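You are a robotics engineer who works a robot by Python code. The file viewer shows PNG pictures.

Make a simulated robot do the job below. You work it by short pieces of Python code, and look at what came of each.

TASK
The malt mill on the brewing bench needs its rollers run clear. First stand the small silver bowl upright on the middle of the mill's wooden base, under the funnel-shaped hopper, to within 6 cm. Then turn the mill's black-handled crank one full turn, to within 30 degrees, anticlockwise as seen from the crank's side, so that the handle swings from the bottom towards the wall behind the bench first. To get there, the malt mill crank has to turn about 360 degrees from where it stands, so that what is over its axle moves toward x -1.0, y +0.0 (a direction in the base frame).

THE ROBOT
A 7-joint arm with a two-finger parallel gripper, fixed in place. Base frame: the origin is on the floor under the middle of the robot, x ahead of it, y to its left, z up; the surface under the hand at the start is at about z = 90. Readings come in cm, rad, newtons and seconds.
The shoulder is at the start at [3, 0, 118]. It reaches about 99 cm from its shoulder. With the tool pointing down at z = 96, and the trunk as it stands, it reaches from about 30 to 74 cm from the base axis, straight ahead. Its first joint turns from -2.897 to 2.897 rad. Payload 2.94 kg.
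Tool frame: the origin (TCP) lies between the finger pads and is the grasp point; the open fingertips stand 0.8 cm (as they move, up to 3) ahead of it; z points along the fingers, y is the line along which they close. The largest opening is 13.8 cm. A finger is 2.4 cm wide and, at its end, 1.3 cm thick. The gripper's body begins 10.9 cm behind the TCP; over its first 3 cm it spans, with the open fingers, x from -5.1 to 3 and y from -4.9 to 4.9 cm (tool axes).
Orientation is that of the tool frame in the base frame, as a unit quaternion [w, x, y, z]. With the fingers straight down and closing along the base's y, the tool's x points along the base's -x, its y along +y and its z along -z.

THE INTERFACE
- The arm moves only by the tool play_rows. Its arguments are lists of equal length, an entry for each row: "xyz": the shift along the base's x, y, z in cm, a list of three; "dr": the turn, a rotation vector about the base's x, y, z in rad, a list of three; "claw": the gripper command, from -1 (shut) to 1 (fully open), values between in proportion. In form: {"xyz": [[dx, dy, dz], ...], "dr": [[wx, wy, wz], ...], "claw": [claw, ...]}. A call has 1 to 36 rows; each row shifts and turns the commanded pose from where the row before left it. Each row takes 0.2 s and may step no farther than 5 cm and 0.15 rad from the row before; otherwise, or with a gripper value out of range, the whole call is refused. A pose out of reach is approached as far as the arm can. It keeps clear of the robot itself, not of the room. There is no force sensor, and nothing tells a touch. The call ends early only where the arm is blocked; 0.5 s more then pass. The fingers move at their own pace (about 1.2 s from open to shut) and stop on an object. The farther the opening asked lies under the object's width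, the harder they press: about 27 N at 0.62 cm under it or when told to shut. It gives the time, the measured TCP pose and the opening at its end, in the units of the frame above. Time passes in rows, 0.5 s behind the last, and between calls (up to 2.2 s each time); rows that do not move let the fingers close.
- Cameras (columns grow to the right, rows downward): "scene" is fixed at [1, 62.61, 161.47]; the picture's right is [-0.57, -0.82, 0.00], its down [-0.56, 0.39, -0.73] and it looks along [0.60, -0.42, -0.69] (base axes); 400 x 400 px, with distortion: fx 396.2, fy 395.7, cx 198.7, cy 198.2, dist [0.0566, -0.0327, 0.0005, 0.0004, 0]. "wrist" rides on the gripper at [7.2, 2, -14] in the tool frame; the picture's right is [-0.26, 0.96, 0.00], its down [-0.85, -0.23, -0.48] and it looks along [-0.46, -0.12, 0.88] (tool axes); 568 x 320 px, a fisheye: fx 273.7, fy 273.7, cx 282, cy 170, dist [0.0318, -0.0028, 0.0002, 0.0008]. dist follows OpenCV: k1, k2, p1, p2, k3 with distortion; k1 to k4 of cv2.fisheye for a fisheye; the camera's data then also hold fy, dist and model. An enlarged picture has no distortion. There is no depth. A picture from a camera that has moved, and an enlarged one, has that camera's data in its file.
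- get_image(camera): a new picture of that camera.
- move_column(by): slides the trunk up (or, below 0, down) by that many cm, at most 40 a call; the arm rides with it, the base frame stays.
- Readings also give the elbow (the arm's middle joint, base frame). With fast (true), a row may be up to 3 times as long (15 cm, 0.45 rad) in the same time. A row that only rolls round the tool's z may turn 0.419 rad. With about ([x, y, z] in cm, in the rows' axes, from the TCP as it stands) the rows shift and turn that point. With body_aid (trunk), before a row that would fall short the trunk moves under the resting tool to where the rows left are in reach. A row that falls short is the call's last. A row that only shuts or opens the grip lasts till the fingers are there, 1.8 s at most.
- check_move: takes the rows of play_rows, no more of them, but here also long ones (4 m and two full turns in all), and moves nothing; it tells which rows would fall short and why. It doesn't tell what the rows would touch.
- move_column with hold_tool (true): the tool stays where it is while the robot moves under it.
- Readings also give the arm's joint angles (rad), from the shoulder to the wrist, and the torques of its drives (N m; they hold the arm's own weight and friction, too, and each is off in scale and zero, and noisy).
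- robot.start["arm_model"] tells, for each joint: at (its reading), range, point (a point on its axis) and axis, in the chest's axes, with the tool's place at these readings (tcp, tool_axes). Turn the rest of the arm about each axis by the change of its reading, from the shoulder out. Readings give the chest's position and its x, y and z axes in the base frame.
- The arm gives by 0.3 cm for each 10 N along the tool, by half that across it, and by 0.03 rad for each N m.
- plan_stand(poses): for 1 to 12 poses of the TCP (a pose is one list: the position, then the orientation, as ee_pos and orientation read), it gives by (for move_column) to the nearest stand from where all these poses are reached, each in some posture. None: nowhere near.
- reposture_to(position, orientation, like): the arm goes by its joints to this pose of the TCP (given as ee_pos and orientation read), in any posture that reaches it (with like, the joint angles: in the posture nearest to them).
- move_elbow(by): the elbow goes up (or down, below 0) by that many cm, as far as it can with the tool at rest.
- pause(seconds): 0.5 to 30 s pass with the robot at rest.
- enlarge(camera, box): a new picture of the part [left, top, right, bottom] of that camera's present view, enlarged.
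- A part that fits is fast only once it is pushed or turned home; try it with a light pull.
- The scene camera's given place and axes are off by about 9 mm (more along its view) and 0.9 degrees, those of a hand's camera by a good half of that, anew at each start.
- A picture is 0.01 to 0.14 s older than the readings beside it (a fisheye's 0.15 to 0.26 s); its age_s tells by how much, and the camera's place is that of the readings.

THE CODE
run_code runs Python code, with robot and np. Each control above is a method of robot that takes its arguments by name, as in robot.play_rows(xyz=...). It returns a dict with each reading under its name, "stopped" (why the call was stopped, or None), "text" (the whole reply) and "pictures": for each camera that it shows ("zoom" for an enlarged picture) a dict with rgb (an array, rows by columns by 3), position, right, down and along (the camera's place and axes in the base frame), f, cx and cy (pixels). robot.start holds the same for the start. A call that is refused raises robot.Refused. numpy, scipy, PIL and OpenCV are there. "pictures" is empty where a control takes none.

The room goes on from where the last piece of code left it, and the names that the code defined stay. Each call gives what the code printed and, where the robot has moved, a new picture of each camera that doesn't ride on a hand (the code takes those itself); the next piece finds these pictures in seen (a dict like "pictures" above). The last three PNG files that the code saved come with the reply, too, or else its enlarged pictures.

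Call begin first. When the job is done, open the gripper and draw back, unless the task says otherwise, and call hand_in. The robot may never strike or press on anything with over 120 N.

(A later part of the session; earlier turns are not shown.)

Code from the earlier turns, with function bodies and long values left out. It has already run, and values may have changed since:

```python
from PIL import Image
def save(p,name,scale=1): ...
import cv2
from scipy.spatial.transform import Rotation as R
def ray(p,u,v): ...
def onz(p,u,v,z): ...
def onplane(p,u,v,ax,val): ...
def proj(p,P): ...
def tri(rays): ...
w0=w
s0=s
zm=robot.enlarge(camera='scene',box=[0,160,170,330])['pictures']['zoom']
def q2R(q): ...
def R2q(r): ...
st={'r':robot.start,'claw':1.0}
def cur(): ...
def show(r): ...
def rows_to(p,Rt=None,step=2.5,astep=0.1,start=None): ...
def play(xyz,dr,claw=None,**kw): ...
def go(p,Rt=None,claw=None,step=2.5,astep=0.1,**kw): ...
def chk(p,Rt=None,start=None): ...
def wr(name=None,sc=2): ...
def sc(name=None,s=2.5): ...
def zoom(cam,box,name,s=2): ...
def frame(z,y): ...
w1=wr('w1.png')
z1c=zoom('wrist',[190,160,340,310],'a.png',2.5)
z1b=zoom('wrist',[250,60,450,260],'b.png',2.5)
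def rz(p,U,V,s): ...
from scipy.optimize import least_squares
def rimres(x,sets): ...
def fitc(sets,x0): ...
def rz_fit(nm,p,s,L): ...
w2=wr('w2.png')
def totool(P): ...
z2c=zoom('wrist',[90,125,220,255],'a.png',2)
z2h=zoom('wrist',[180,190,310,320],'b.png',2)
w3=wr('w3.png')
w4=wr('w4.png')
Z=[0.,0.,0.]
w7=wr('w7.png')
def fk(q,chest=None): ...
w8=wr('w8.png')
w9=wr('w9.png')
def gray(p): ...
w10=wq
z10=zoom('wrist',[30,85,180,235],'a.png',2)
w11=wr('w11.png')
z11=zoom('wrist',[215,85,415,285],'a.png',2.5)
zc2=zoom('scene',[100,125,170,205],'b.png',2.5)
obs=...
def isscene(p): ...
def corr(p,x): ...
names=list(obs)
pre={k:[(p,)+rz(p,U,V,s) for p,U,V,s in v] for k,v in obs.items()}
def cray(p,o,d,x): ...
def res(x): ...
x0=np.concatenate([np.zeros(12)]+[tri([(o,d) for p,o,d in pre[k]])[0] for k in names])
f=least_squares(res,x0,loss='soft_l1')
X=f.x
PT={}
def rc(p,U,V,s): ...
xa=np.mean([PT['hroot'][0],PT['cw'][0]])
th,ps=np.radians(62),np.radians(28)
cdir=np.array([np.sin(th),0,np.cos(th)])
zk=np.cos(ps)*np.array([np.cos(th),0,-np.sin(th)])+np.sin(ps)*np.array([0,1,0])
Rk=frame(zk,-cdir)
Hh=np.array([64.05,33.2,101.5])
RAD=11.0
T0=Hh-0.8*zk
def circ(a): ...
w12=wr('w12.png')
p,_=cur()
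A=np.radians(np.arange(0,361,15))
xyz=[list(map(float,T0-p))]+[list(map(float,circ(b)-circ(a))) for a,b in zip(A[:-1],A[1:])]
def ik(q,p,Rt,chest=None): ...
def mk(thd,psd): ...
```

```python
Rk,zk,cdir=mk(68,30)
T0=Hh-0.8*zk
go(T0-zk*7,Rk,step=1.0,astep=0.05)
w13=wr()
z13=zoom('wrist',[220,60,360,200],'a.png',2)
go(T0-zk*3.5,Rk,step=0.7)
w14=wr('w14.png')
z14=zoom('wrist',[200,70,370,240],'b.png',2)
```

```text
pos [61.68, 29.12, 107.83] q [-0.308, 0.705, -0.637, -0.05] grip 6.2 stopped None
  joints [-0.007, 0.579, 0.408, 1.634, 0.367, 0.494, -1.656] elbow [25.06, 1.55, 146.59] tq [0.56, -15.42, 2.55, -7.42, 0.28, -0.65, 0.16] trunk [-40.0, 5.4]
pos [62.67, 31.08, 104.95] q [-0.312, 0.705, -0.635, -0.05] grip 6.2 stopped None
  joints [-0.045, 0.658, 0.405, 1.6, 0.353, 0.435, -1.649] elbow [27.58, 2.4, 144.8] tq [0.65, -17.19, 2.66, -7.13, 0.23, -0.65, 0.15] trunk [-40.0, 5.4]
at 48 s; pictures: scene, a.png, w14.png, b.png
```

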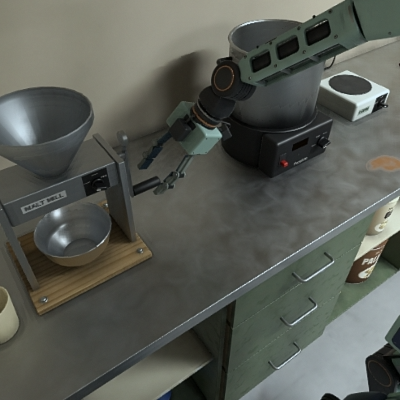

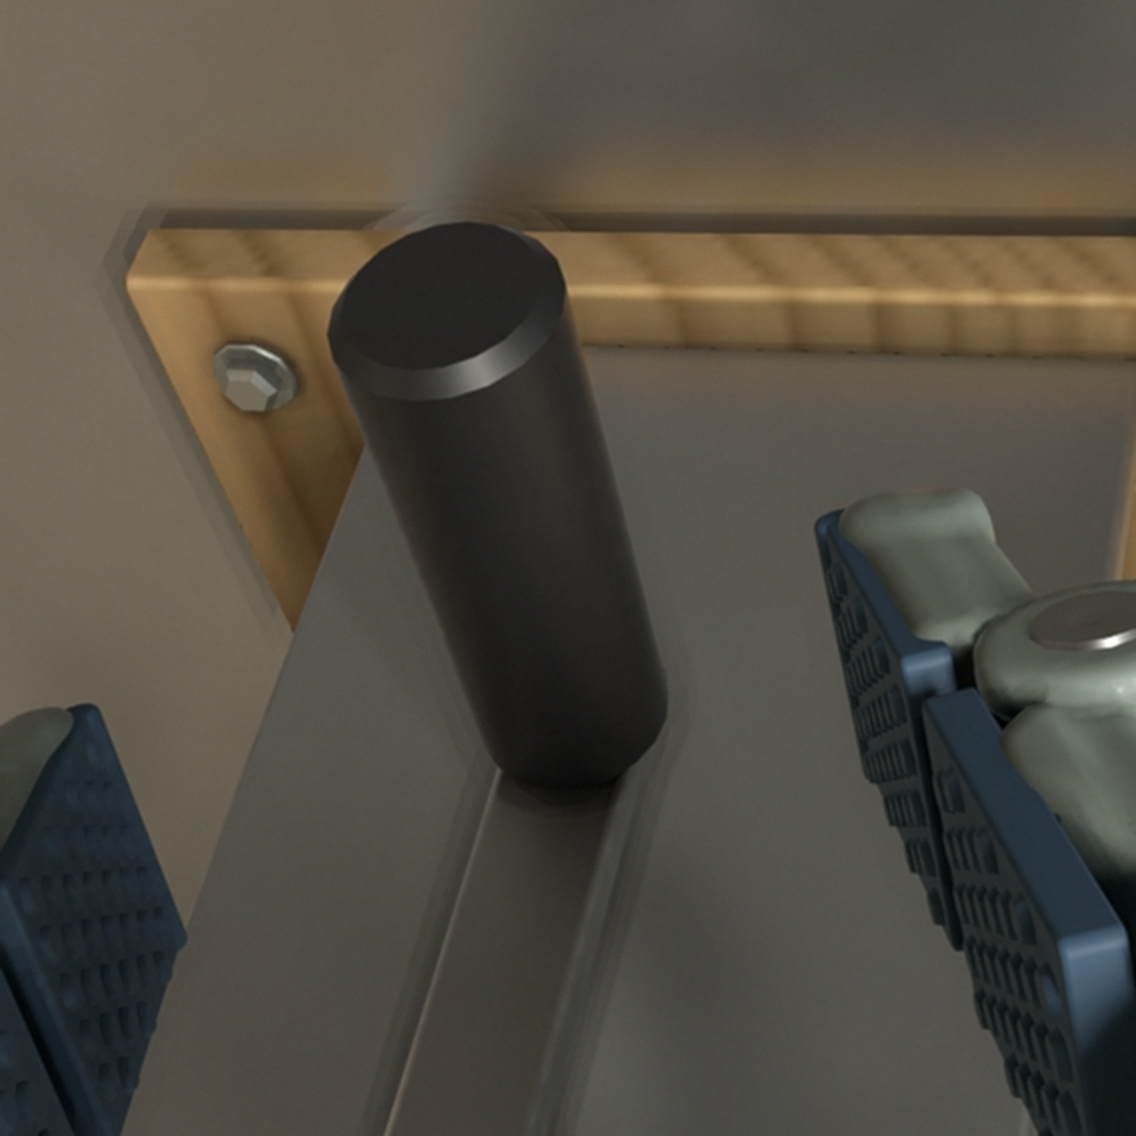

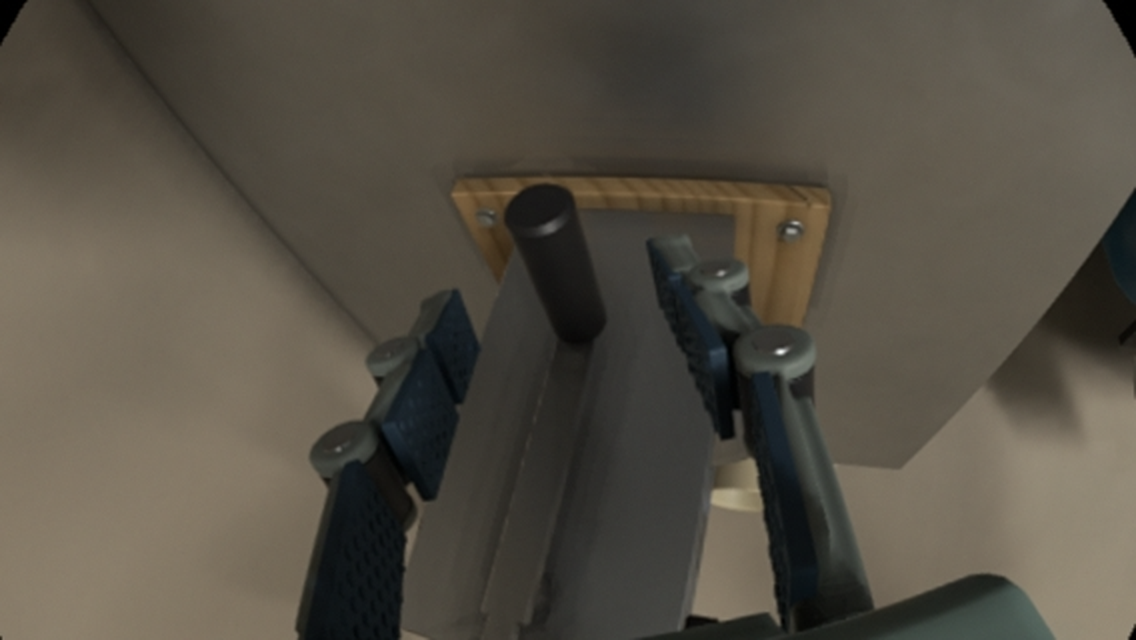

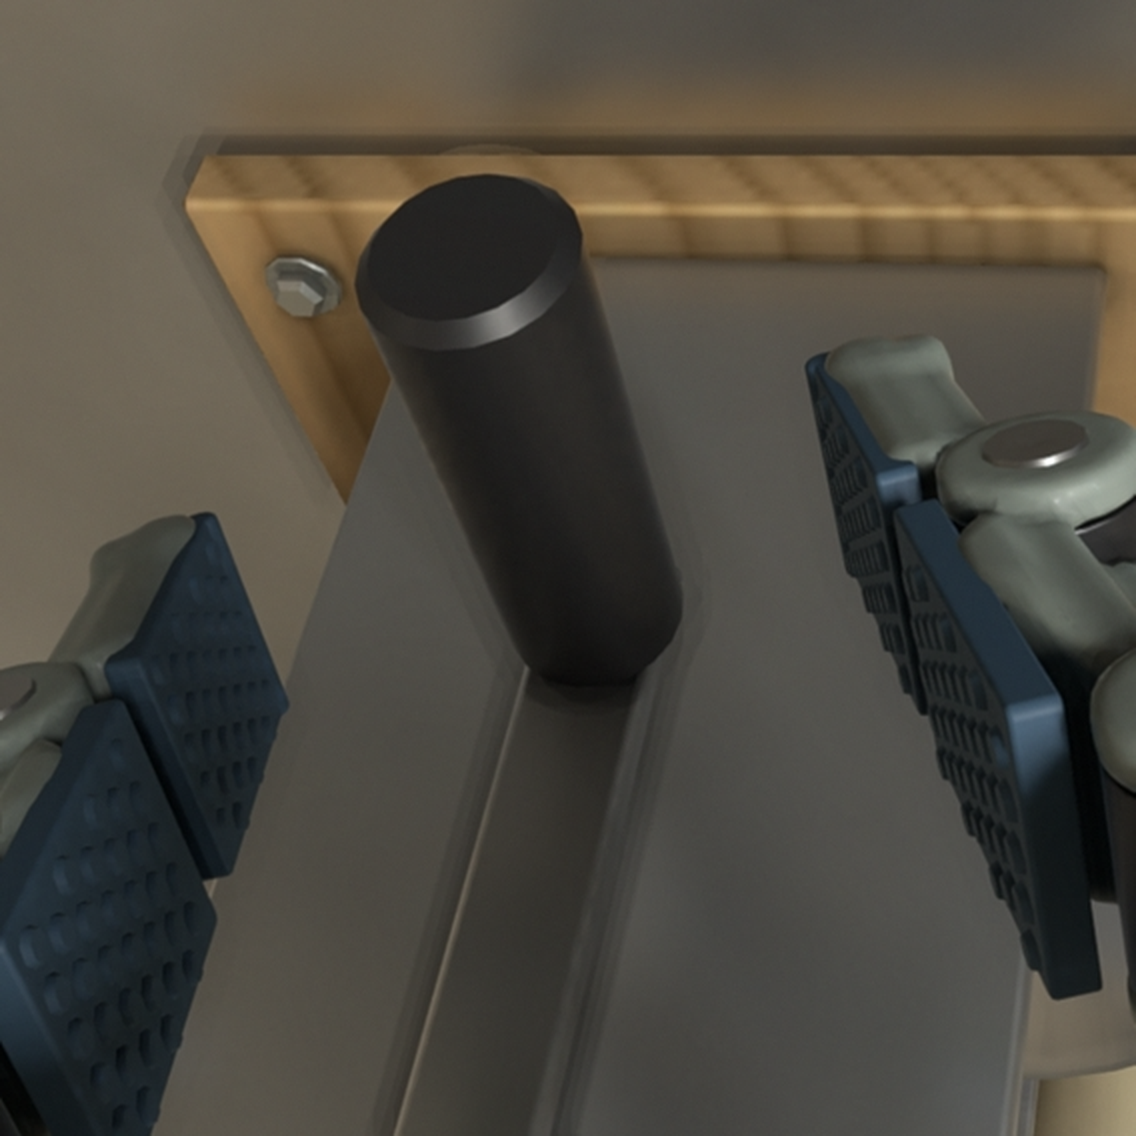

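```python
obs['hend']+=[(z13,447,296,2),(z14,468,248,2)]
obs['hroot']+=[(z13,578,712,2),(z14,598,615,2)]
obs['sbr']+=[(z13,254,378,2),(z14,303,288,2)]
obs['sfr']+=[(w12,789,232,2),(w14,791,231,2)]
pre={k:[(p,)+rz(p,U,V,s) for p,U,V,s in v] for k,v in obs.items()}
def solve(loss):
    global X
    def res2(x):
        r_=res(x); 
        d=r_[12:]; d=np.sign(d)*np.sqrt(2*(np.sqrt(1+d*d)-1))
        return np.concatenate([r_[:12]*loss,d])
    f=least_squares(res2,x0); X=f.x
    print('wrist',X[:3],np.degrees(X[3:6]),'scene',X[6:9],np.degrees(X[9:12]),np.std(f.fun))
    for i,k in enumerate(names):
        PT[k]=X[12+3*i:15+3*i]
        if k in('hend','hroot','cw','armtop','sfr','ktl','kbl'): print(k,PT[k],tri([cray(p,o,d,X) for p,o,d in pre[k]])[1])
    xa=np.mean([PT['hroot'][0],PT['cw'][0]])
    for p,U,V,s in [(z1c,800,871,2.5),(z10,540,748,2),(zc2,360,363,2.5),(z1c,690,238,2.5),(z10,884,492,2),(zc2,480,823,2.5)]:
        o,d=rc(p,U,V,s); print('  ',U,V,o+d*(xa-o[0])/d[0])
solve(1.0); solve(2.0)
p,Rc=cur()
for k in ('hend','hroot'): print(k,'tool',totool(PT[k]))
for nm,(U,V) in {'L tip':(212,514),'R tip':(807,362),'L heel':(135,665),'R heel':(880,478)}.items():
    for rr in (rz,rc):
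        o,d=rr(z14,U,V,2); o=totool(o); d=Rc.inv().apply(d)
        print(nm,o+d*(1.2-o[0])/d[0],end=' ')
    print()
```

```text
wrist [-0.3   0.24 -0.13] [-0.2   0.81  0.03] scene [ 0.27 -0.83 -2.14] [-0.28 -0.06  0.06] 0.844758333850271
sfr [55.1  41.2  91.91] [0.16, 0.16, 0.04, 0.31, 0.21, 0.1, 0.48, 0.16, 0.05, 0.3, 0.13]
armtop [ 63.6   37.22 113.51] [0.15, 0.16, 0.09, 0.37]
hend [ 64.12  29.99 101.38] [0.35, 0.06, 0.03, 0.03, 0.02, 0.18, 0.18]
hroot [ 64.07  36.92 101.52] [0.46, 0.18, 0.08, 0.06, 0.1, 0.19, 0.22]
cw [ 64.27  37.29 116.45] [0.19, 0.07, 0.17, 0.35]
kbl [ 59.06  48.71 110.07] [0.03, 0.19, 0.12, 0.14]
ktl [ 58.93  48.65 115.21] [0.09, 0.18, 0.12]
   800 871 [ 64.17  37.81 112.41]
   540 748 [ 64.17  37.76 112.52]
   360 363 [ 64.17  37.58 112.44]
   690 238 [ 64.17  37.15 101.34]
   884 492 [ 64.17  36.81 101.51]
   480 823 [ 64.17  36.72 101.42]
wrist [-0.09  0.23 -0.01] [-0.11  0.5  -0.02] scene [-0.   -0.31 -1.61] [0.01 0.08 0.1 ] 0.9423632173921387
sfr [55.11 41.17 91.85] [0.27, 0.16, 0.15, 0.3, 0.16, 0.13, 0.52, 0.18, 0.09, 0.26, 0.11]
armtop [ 63.55  37.25 113.42] [0.19, 0.17, 0.09, 0.37]
hend [ 64.06  30.01 101.35] [0.36, 0.08, 0.06, 0.07, 0.02, 0.2, 0.22]
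hroot [ 64.02  36.91 101.48] [0.46, 0.19, 0.13, 0.12, 0.12, 0.2, 0.24]
cw [ 64.21  37.32 116.34] [0.2, 0.1, 0.22, 0.35]
kbl [ 58.96  48.7  109.99] [0.05, 0.19, 0.15, 0.18]
ktl [ 58.82  48.66 115.09] [0.08, 0.18, 0.13]
   800 871 [ 64.12  37.85 112.31]
   540 748 [ 64.12  37.74 112.48]
   360 363 [ 64.12  37.6  112.31]
   690 238 [ 64.12  37.16 101.28]
   884 492 [ 64.12  36.77 101.51]
   480 823 [ 64.12  36.72 101.38]
hend tool [2.86 0.06 2.79]
hroot tool [-3.16  0.06  6.15]
L tip [ 1.2  -3.17  2.83] L tip [ 1.2  -2.96  2.02] 
R tip [1.2  3.29 2.73] R tip [1.2  3.24 1.96] 
L heel [ 1.2  -3.28 -0.57] L heel [ 1.2  -3.1  -1.21] 
R heel [ 1.2   3.47 -0.56] R heel [ 1.2   3.39 -1.18]
at 48 s; pictures: none, as the robot has not moved
```

```python
Hh=np.array([64.07,33.2,101.4]); T0=Hh-0.9*zk
print(T0,R2q(Rk))
go(T0,Rk,step=0.5)
r=robot.pause(seconds=0.5); st['r']=r; show(r)
z15=zoom('wrist',[200,80,380,260],'a.png',2)
zs=zoom('scene',[110,120,210,220],'zs.png',2)
```

```text
[ 63.78  32.75 102.12] [-0.30997521057107996, 0.7053843046066396, -0.6355433650282367, -0.04932527561613236]
pos [63.7, 32.89, 102.0] q [-0.307, 0.707, -0.636, -0.049] grip 6.2 stopped None
  joints [-0.098, 0.738, 0.379, 1.541, 0.33, 0.41, -1.627] elbow [29.51, 3.98, 142.47] tq [0.12, -17.75, 2.6, -7.1, 0.16, -0.68, 0.19] trunk [-40.0, 5.4]
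pos [63.67, 32.9, 101.99] q [-0.307, 0.707, -0.636, -0.049] grip 6.2 stopped None
  joints [-0.098, 0.737, 0.379, 1.541, 0.33, 0.41, -1.627] elbow [29.53, 3.92, 142.36] tq [0.37, -17.81, 2.37, -7.21, 0.13, -0.59, 0.19] trunk [-40.0, 5.4]
at 50 s; pictures: scene, a.png, zs.png
```

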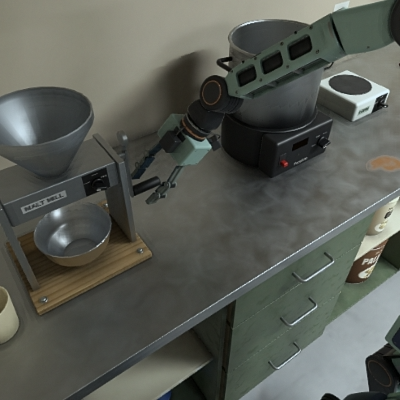

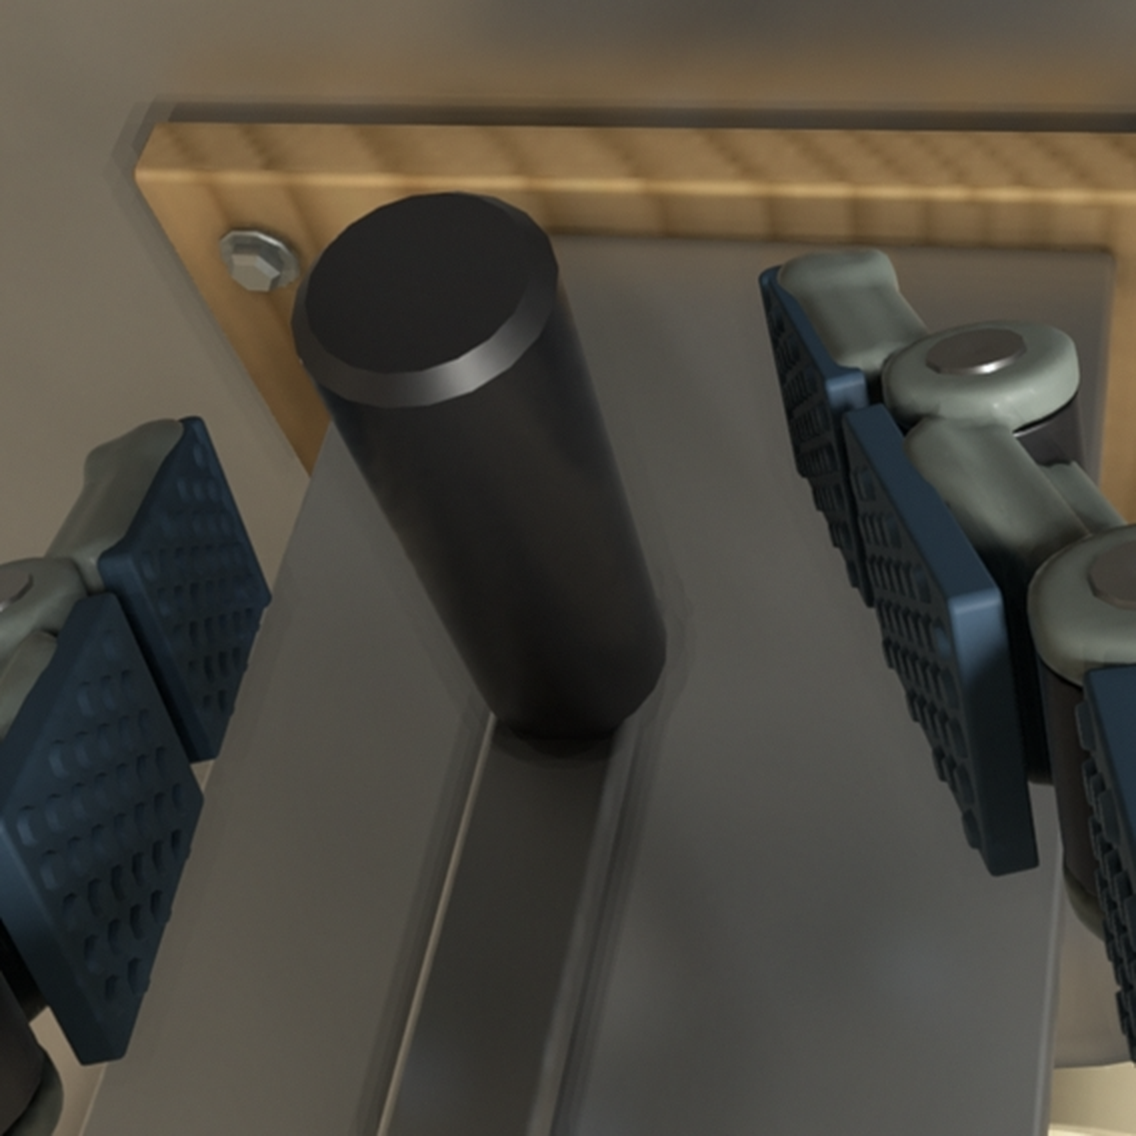

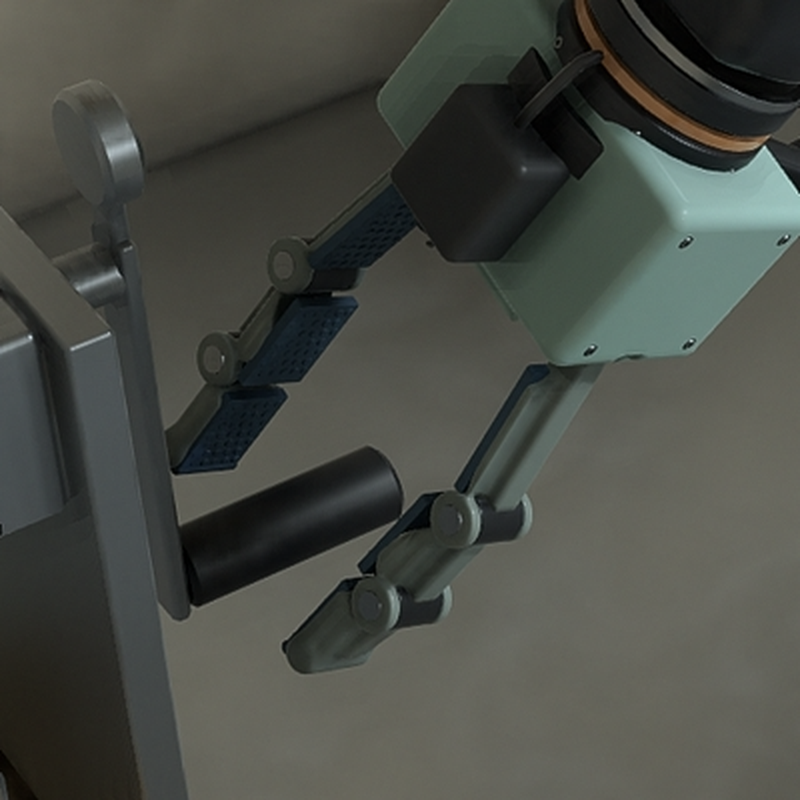

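```python
Tfree=cur()[0].copy(); tqfree=np.array(st['r']['joint torques'])
cl=list(np.linspace(-0.2,-0.8,10))+[-1,-1]
r=play([Z]*len(cl),[Z]*len(cl),cl); show(r)
z16=zoom('wrist',[200,80,380,260],'a.png',2)
zs=zoom('scene',[110,120,210,220],'zs.png',2)
```

```text
pos [63.66, 32.9, 101.98] q [-0.307, 0.707, -0.636, -0.049] grip 2.37 stopped None
  joints [-0.098, 0.737, 0.379, 1.541, 0.33, 0.408, -1.627] elbow [29.07, 4.01, 142.38] tq [0.37, -17.51, 2.31, -7.79, 0.05, -0.35, 0.2] trunk [-40.0, 5.4]
at 54 s; pictures: scene, a.png, zs.png
```

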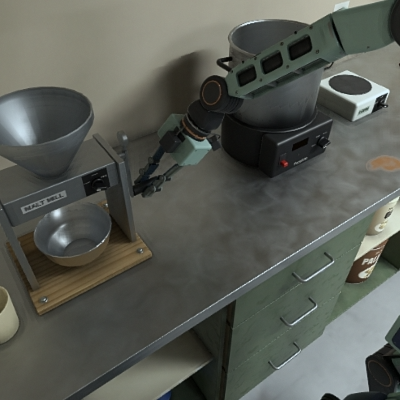

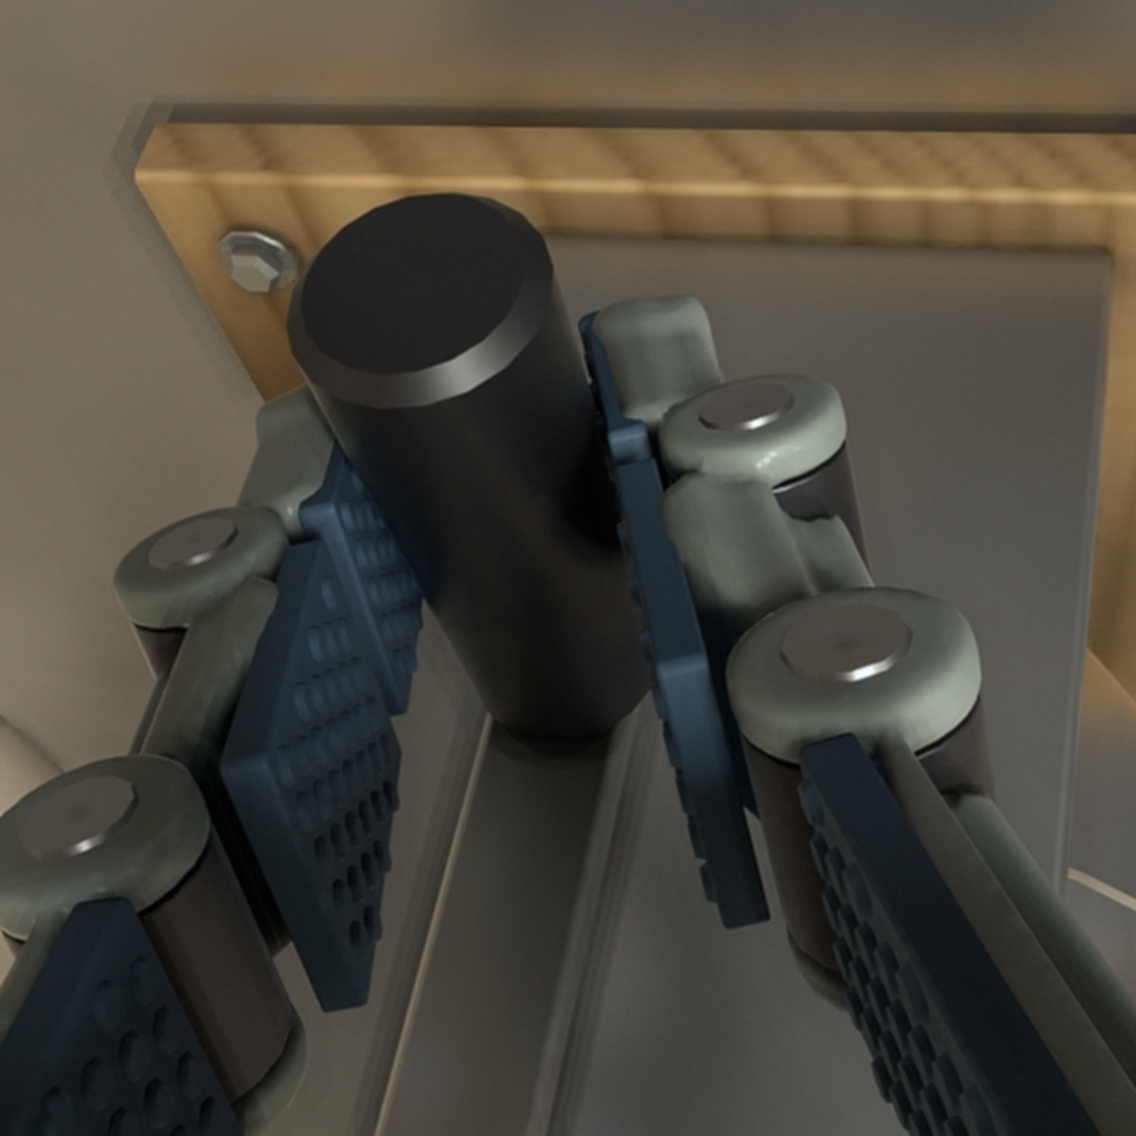

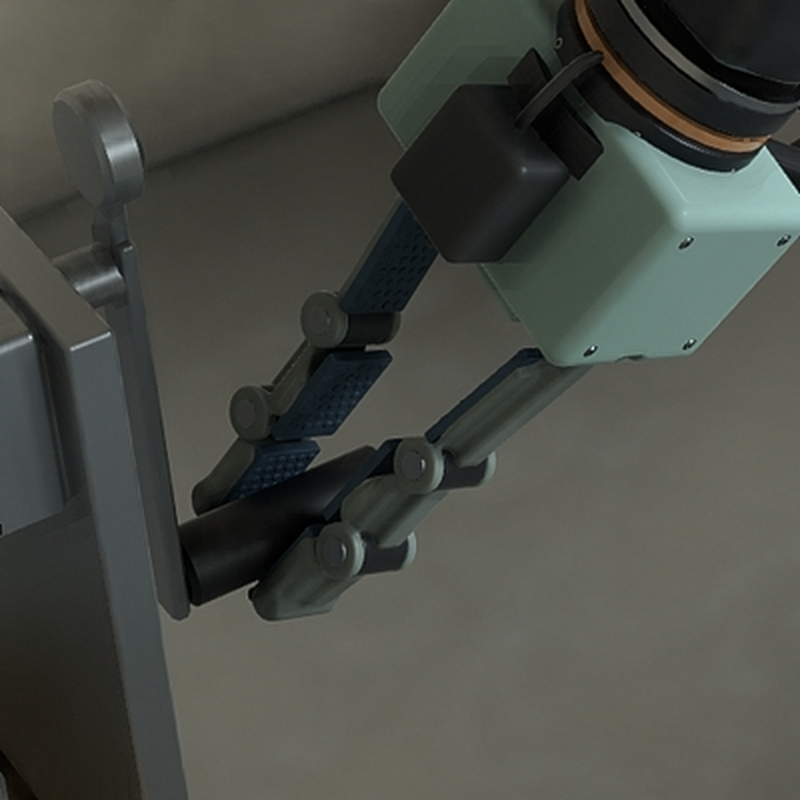

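```python
ang={'a':0.0}
def turn(to,step=3.0,look=True):
    n=int(np.ceil(abs(to-ang['a'])/step)); A=np.radians(np.linspace(ang['a'],to,n+1))
    xyz=[list(map(float,circ(b)-circ(a))) for a,b in zip(A[:-1],A[1:])]
    r=play(xyz,[Z]*n); show(r)
    if not r['stopped']: ang['a']=to
    p,Rc=cur()
    print('  angle',to,'dev',p-(Tfree+circ(np.radians(to))),'rot dev',np.degrees((Rc*Rk.inv()).as_rotvec()))
    return r
turn(30)
z17=zoom('wrist',[200,80,380,260],'a.png',2)
zs=zoom('scene',[90,90,210,210],'zs.png',2)
```

```text
pos [69.21, 32.89, 103.43] q [-0.306, 0.708, -0.635, -0.047] grip 2.29 stopped None
  joints [-0.134, 0.84, 0.326, 1.283, 0.281, 0.564, -1.587] elbow [31.57, 4.71, 139.36] tq [0.88, -23.04, 2.98, -10.87, 0.63, -0.99, 0.38] trunk [-40.0, 5.4]
  angle 30 dev [ 0.04 -0.01 -0.03] rot dev [-0.58  0.07  0.17]
at 56 s; pictures: scene, a.png, zs.png
```

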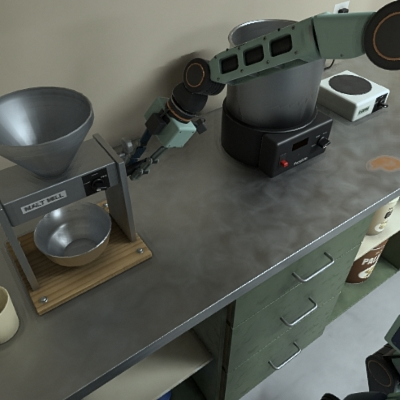

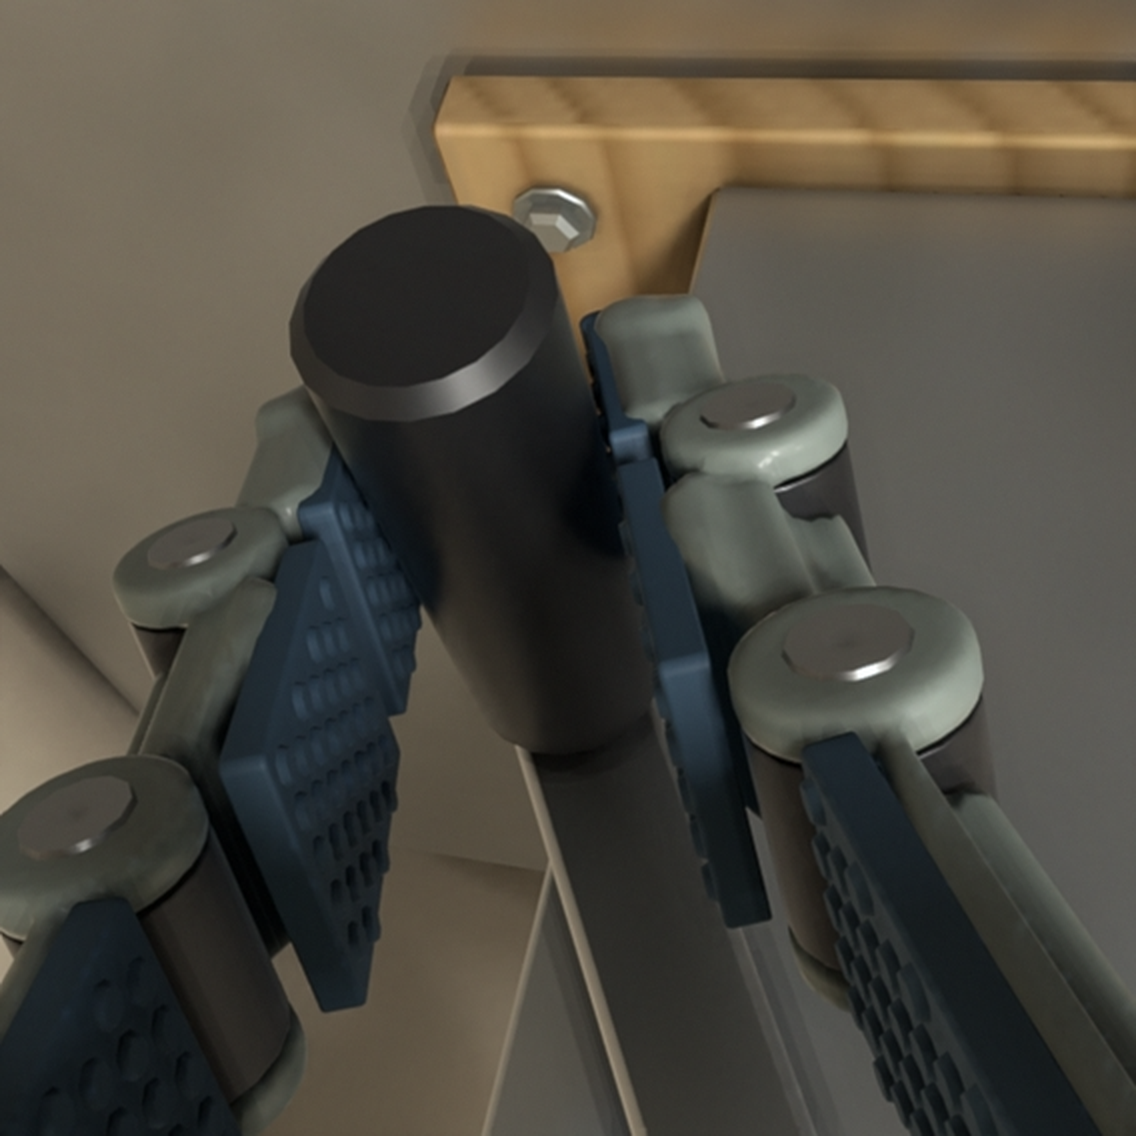

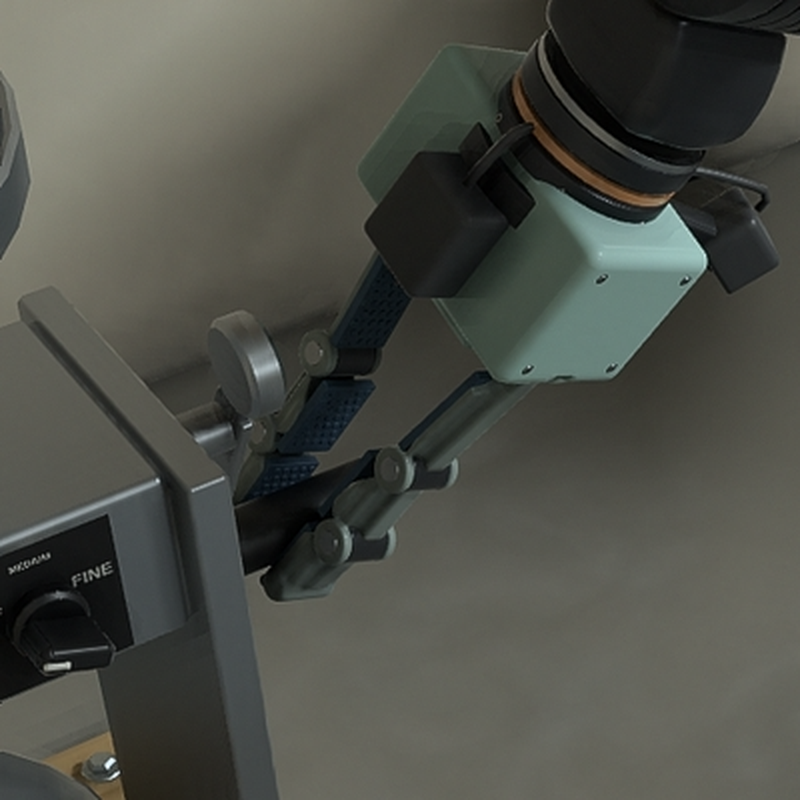

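```python
def gz(): return robot.enlarge(camera='wrist',box=[200,80,380,260])['pictures']['zoom']
def montage(L,name):
    ims=[]
    for z in L:
        im=np.ascontiguousarray(np.asarray(z['rgb']).astype(np.uint8)).copy()
        cv2.drawMarker(im,(210,140),(255,0,0),cv2.MARKER_CROSS,14,1); ims.append(im)
    Image.fromarray(np.hstack(ims)).save(name)
turn(45); za=gz()
turn(60); zb_=gz()
montage([z16,za,zb_],'m.png')
```

```text
pos [71.47, 32.91, 105.27] q [-0.309, 0.707, -0.635, -0.046] grip 2.37 stopped None
  joints [-0.148, 0.876, 0.307, 1.155, 0.264, 0.646, -1.56] elbow [31.99, 5.31, 138.63] tq [0.25, -23.15, 2.67, -11.37, 0.7, -1.5, 0.38] trunk [-40.0, 5.4]
  angle 45 dev [0.02 0.01 0.06] rot dev [-0.38 -0.23  0.05]
pos [73.15, 32.79, 107.76] q [-0.307, 0.707, -0.636, -0.048] grip 2.32 stopped None
  joints [-0.168, 0.908, 0.286, 1.012, 0.244, 0.756, -1.524] elbow [32.83, 5.92, 137.41] tq [-0.19, -23.6, 3.4, -10.16, 0.86, -1.16, 0.29] trunk [-40.0, 5.4]
  angle 60 dev [-0.05 -0.11  0.27] rot dev [-0.4   0.12  0.05]
at 59 s; pictures: scene, m.png
```

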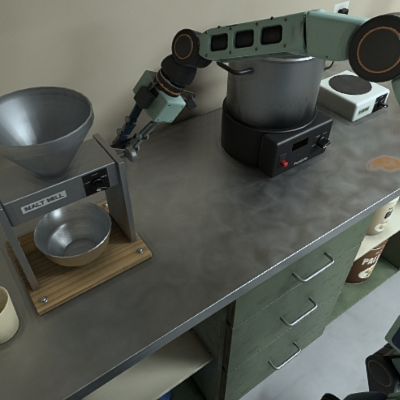

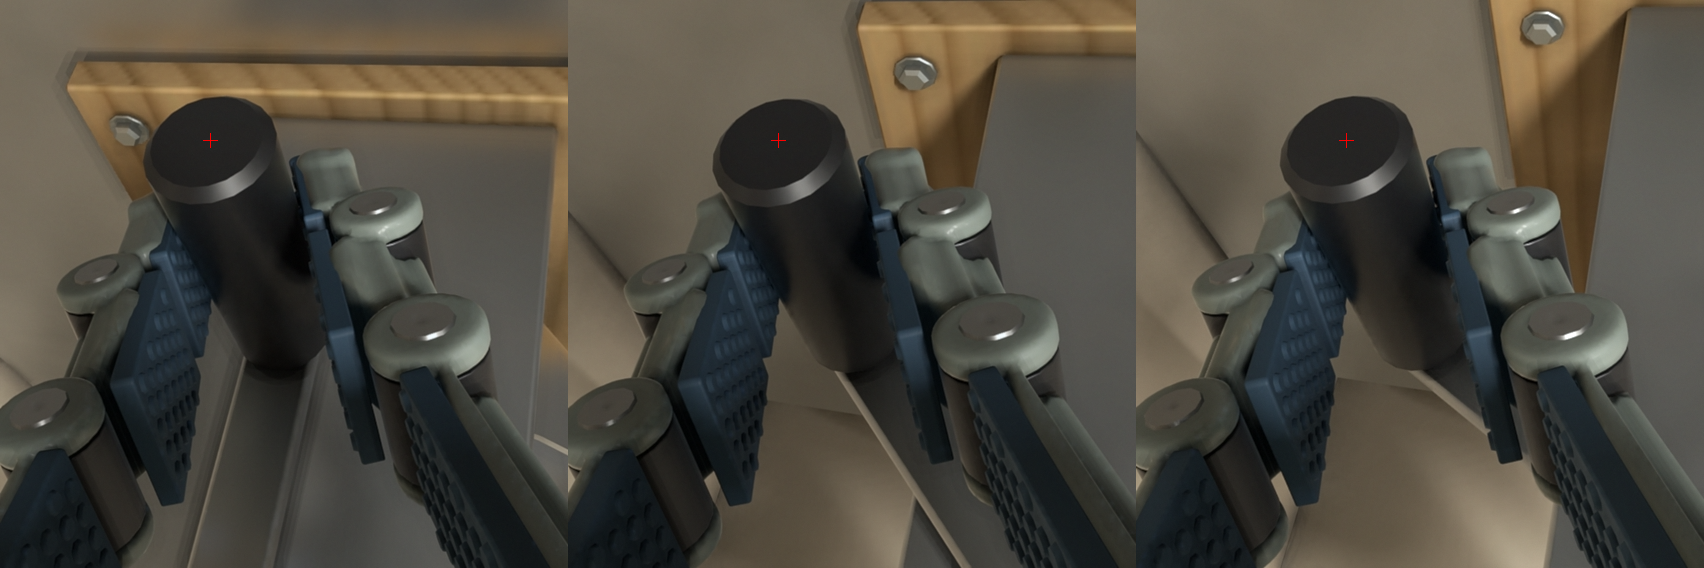

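```python
L=[]
for a in (75,90,110):
    r=turn(a); L.append(gz())
    if r['stopped'] or r['grip_width']<2.0: break
montage(L,'m.png')
```

```text
pos [74.24, 32.8, 110.12] q [-0.309, 0.707, -0.634, -0.046] grip 2.37 stopped None
  joints [-0.18, 0.92, 0.276, 0.915, 0.23, 0.834, -1.499] elbow [32.76, 6.25, 137.33] tq [0.89, -23.4, 2.63, -11.66, 0.92, -1.48, 0.36] trunk [-40.0, 5.4]
  angle 75 dev [-0.06 -0.1  -0.02] rot dev [-0.37 -0.26  0.13]
pos [74.72, 32.73, 113.25] q [-0.308, 0.707, -0.636, -0.047] grip 2.33 stopped None
  joints [-0.194, 0.925, 0.265, 0.813, 0.218, 0.927, -1.464] elbow [32.95, 6.7, 137.02] tq [0.7, -22.17, 2.27, -10.37, 0.82, -1.12, 0.24] trunk [-40.0, 5.4]
  angle 90 dev [ 0.05 -0.17  0.26] rot dev [-0.39 -0.04  0.01]
pos [74.1, 32.91, 116.72] q [-0.307, 0.707, -0.635, -0.046] grip 2.35 stopped None
  joints [-0.201, 0.887, 0.262, 0.78, 0.209, 0.991, -1.433] elbow [32.22, 6.72, 138.38] tq [0.67, -24.37, 2.54, -12.37, 1.07, -1.82, 0.4] trunk [-40.0, 5.4]
  angle 110 dev [ 0.09  0.01 -0.03] rot dev [-0.54 -0.08  0.06]
at 63 s; pictures: scene, m.png
```

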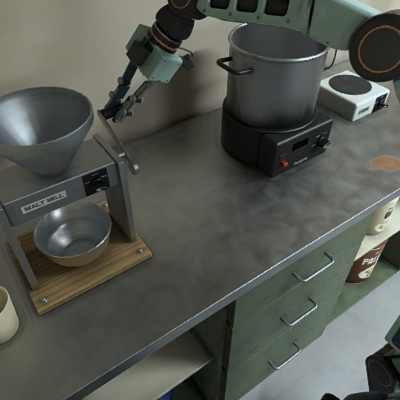

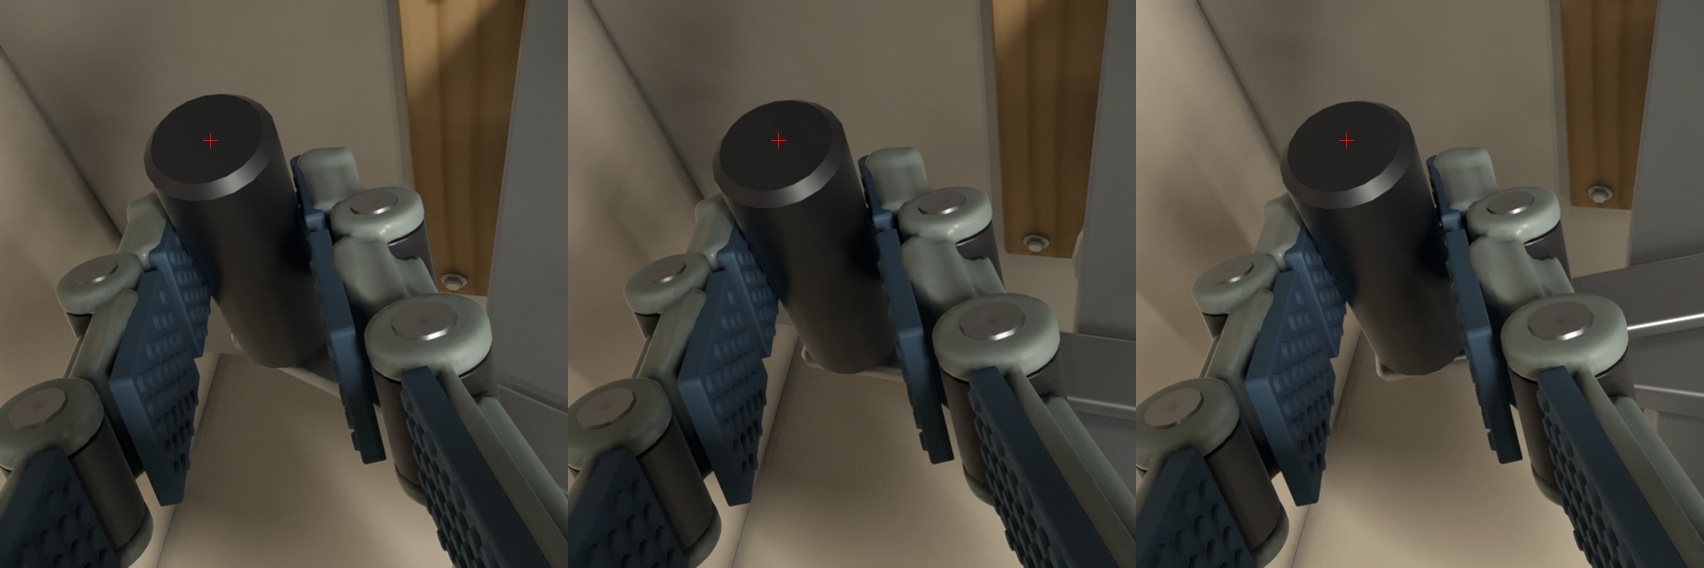

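```python
L=[]
for a in (140,170,200):
    r=turn(a); L.append(gz())
    if r['stopped'] or r['grip_width']<2.0 or np.linalg.norm(cur()[0]-Tfree-circ(np.radians(a)))>0.7: break
montage(L,'m.png')
```

```text
pos [70.84, 32.81, 121.51] q [-0.308, 0.707, -0.635, -0.044] grip 2.35 stopped None
  joints [-0.197, 0.75, 0.269, 0.895, 0.211, 0.998, -1.4] elbow [29.24, 6.15, 142.28] tq [-0.42, -22.59, 3.32, -10.73, 1.36, -0.84, 0.35] trunk [-40.0, 5.4]
  angle 140 dev [ 0.1  -0.09  0.09] rot dev [-0.6  -0.32 -0.02]
pos [66.0, 32.7, 124.48] q [-0.317, 0.705, -0.633, -0.04] grip 2.35 stopped None
  joints [-0.175, 0.564, 0.293, 1.138, 0.234, 0.916, -1.391] elbow [24.74, 5.27, 146.82] tq [-1.6, -14.04, 2.56, -4.86, 0.68, 1.91, 0.55] trunk [-40.0, 5.4]
  angle 170 dev [ 0.42 -0.2   0.66] rot dev [-0.08 -1.35 -0.19]
at 68 s; pictures: scene, m.png
```

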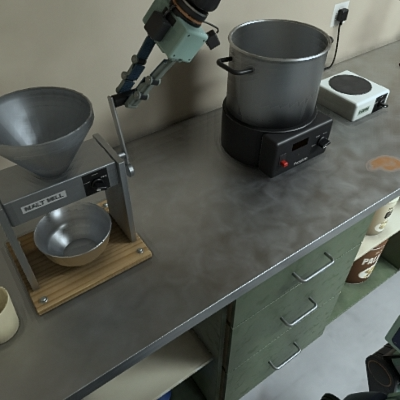

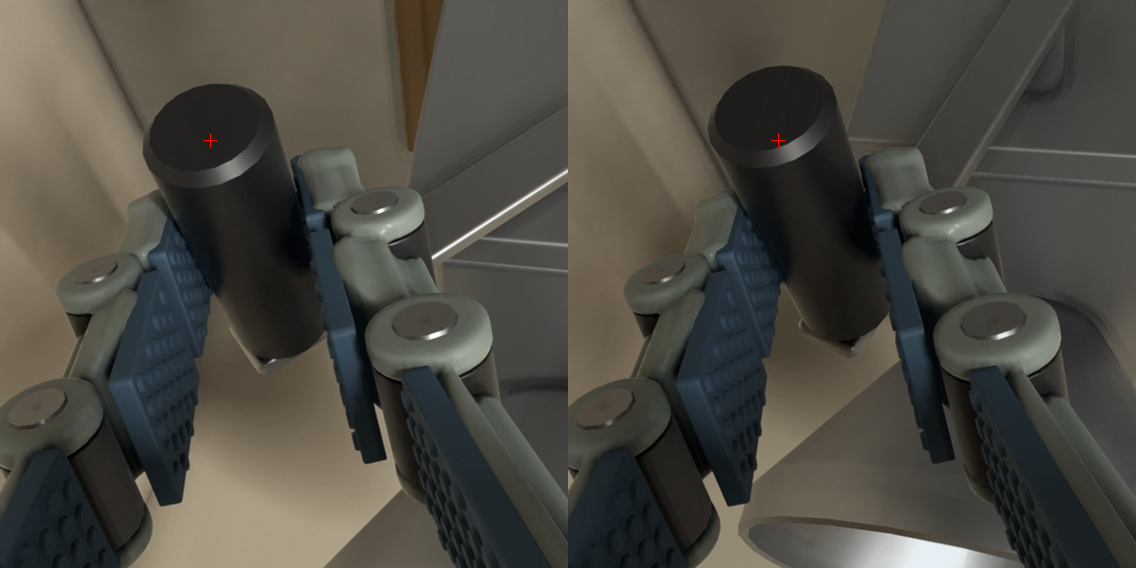

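```python
cl=[-0.68,-0.65,-0.62,-0.6,-0.6,-0.6]
r=play([Z]*len(cl),[Z]*len(cl),cl); show(r)
print(cur()[0]-Tfree-circ(np.radians(170)))
L=[z16,gz()]
montage(L,'m.png')
```

```text
pos [65.6, 32.83, 123.88] q [-0.308, 0.706, -0.635, -0.049] grip 2.69 stopped None
  joints [-0.199, 0.571, 0.251, 1.134, 0.271, 0.937, -1.405] elbow [24.8, 5.17, 146.66] tq [0.54, -16.95, 0.81, -8.57, 0.29, -0.48, 0.18] trunk [-40.0, 5.4]
[ 0.02 -0.07  0.06]
at 70 s; pictures: scene, m.png
```

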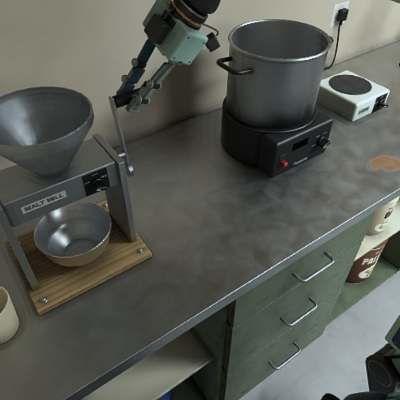

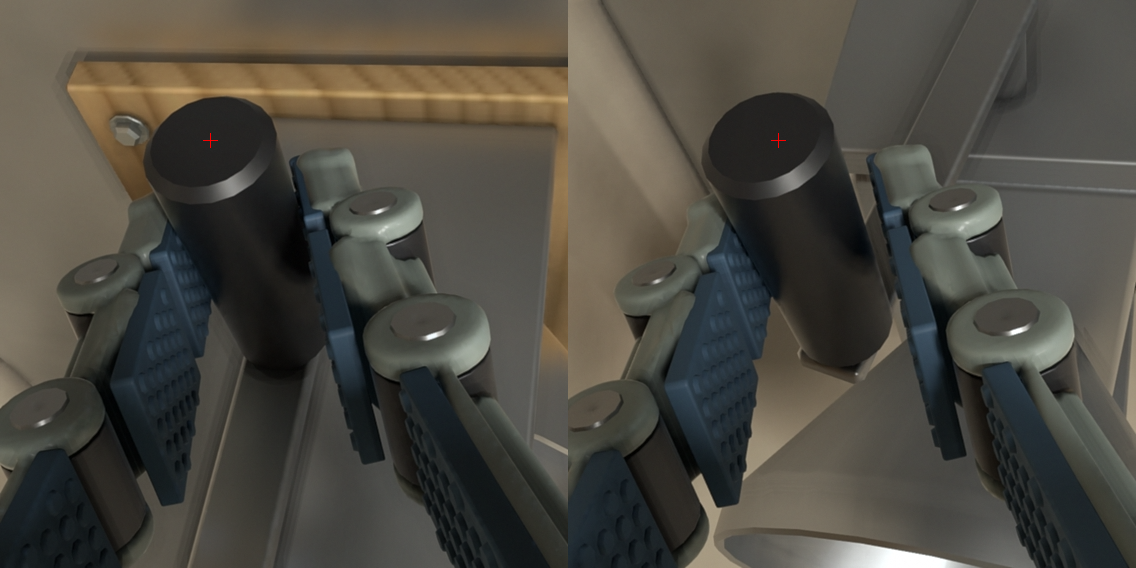

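```python
L=[]
for a in (195,220,240):
    r=turn(a); L.append(gz())
    if r['stopped'] or np.linalg.norm(cur()[0]-Tfree-circ(np.radians(a)))>0.7: break
montage(L,'m.png')
```

```text
pos [60.79, 32.99, 123.73] q [-0.309, 0.706, -0.635, -0.049] grip 2.69 stopped None
  joints [-0.183, 0.429, 0.276, 1.365, 0.3, 0.841, -1.412] elbow [20.52, 4.18, 149.38] tq [0.1, -14.97, 0.7, -8.45, 0.25, -0.59, 0.24] trunk [-40.0, 5.4]
  angle 195 dev [-0.03  0.09  0.11] rot dev [-0.12  0.02  0.08]
pos [56.67, 32.89, 121.53] q [-0.309, 0.707, -0.635, -0.048] grip 2.69 stopped None
  joints [-0.169, 0.33, 0.305, 1.574, 0.34, 0.73, -1.44] elbow [17.16, 3.49, 151.03] tq [0.41, -13.56, 0.54, -8.75, 0.27, -0.68, 0.19] trunk [-40.0, 5.4]
  angle 220 dev [ 0.07 -0.01  0.11] rot dev [-0.23 -0.06  0.12]
pos [54.01, 32.76, 118.43] q [-0.308, 0.706, -0.636, -0.049] grip 2.69 stopped None
  joints [-0.155, 0.29, 0.332, 1.719, 0.382, 0.628, -1.48] elbow [16.16, 3.27, 151.58] tq [0.19, -12.61, 0.26, -8.47, 0.15, -0.69, 0.21] trunk [-40.0, 5.4]
  angle 240 dev [-0.13 -0.14 -0.06] rot dev [-0.21  0.13  0.01]
at 76 s; pictures: scene, m.png
```

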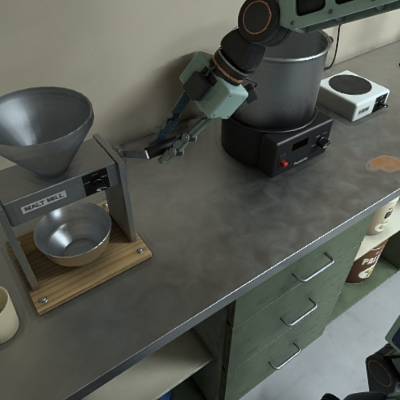

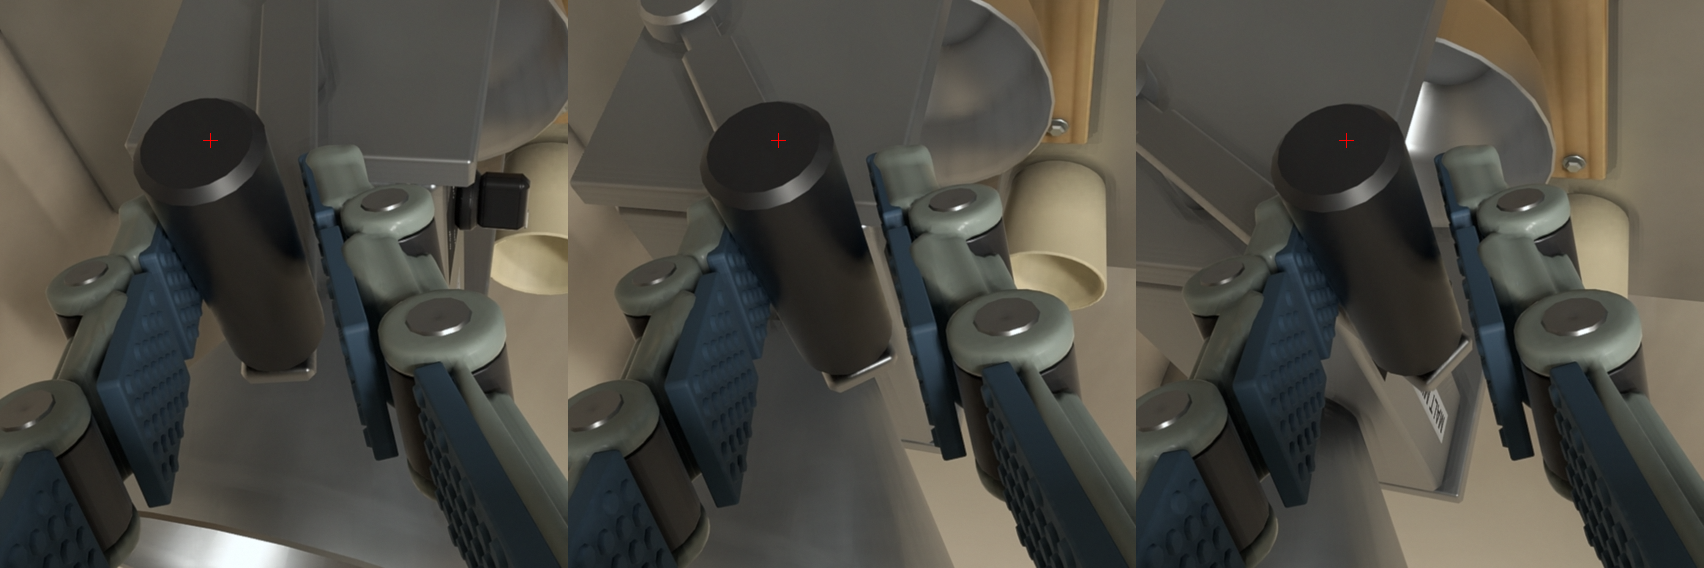

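```python
cl=[-0.64,-0.68,-0.68,-0.68]
r=play([Z]*len(cl),[Z]*len(cl),cl); show(r)
L=[]
for a in (258,276,295):
    r=turn(a); L.append(gz())
    if r['stopped'] or np.linalg.norm(cur()[0]-Tfree-circ(np.radians(a)))>0.6: break
montage(L,'m.png')
```

```text
pos [54.03, 32.76, 118.38] q [-0.308, 0.706, -0.636, -0.049] grip 2.34 stopped None
  joints [-0.155, 0.29, 0.33, 1.719, 0.38, 0.627, -1.48] elbow [16.16, 3.27, 151.58] tq [0.03, -13.05, 0.83, -8.62, 0.32, -0.62, 0.19] trunk [-40.0, 5.4]
pos [52.93, 32.77, 115.31] q [-0.311, 0.705, -0.636, -0.048] grip 2.34 stopped None
  joints [-0.14, 0.297, 0.358, 1.81, 0.421, 0.531, -1.531] elbow [16.13, 3.24, 151.13] tq [-0.16, -11.62, 0.45, -7.56, 0.05, -0.09, 0.24] trunk [-40.0, 5.4]
  angle 258 dev [ 0.02 -0.13  0.03] rot dev [-0.   -0.16 -0.12]
pos [52.68, 32.87, 111.89] q [-0.309, 0.706, -0.635, -0.049] grip 2.25 stopped None
  joints [-0.12, 0.34, 0.384, 1.864, 0.449, 0.443, -1.583] elbow [17.74, 2.86, 150.76] tq [0.22, -12.8, 1.01, -7.14, 0.09, -0.35, 0.24] trunk [-40.0, 5.4]
  angle 276 dev [-0.05 -0.03  0.05] rot dev [-0.12  0.02  0.08]
pos [53.65, 32.92, 108.44] q [-0.308, 0.707, -0.635, -0.05] grip 2.37 stopped None
  joints [-0.101, 0.421, 0.407, 1.868, 0.456, 0.372, -1.632] elbow [20.41, 3.26, 149.51] tq [0.39, -13.72, 1.61, -9.51, 0.27, -1.39, 0.23] trunk [-40.0, 5.4]
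  angle 295 dev [-0.05  0.02  0.1 ] rot dev [-0.16  0.17  0.2 ]
at 82 s; pictures: scene, m.png
```

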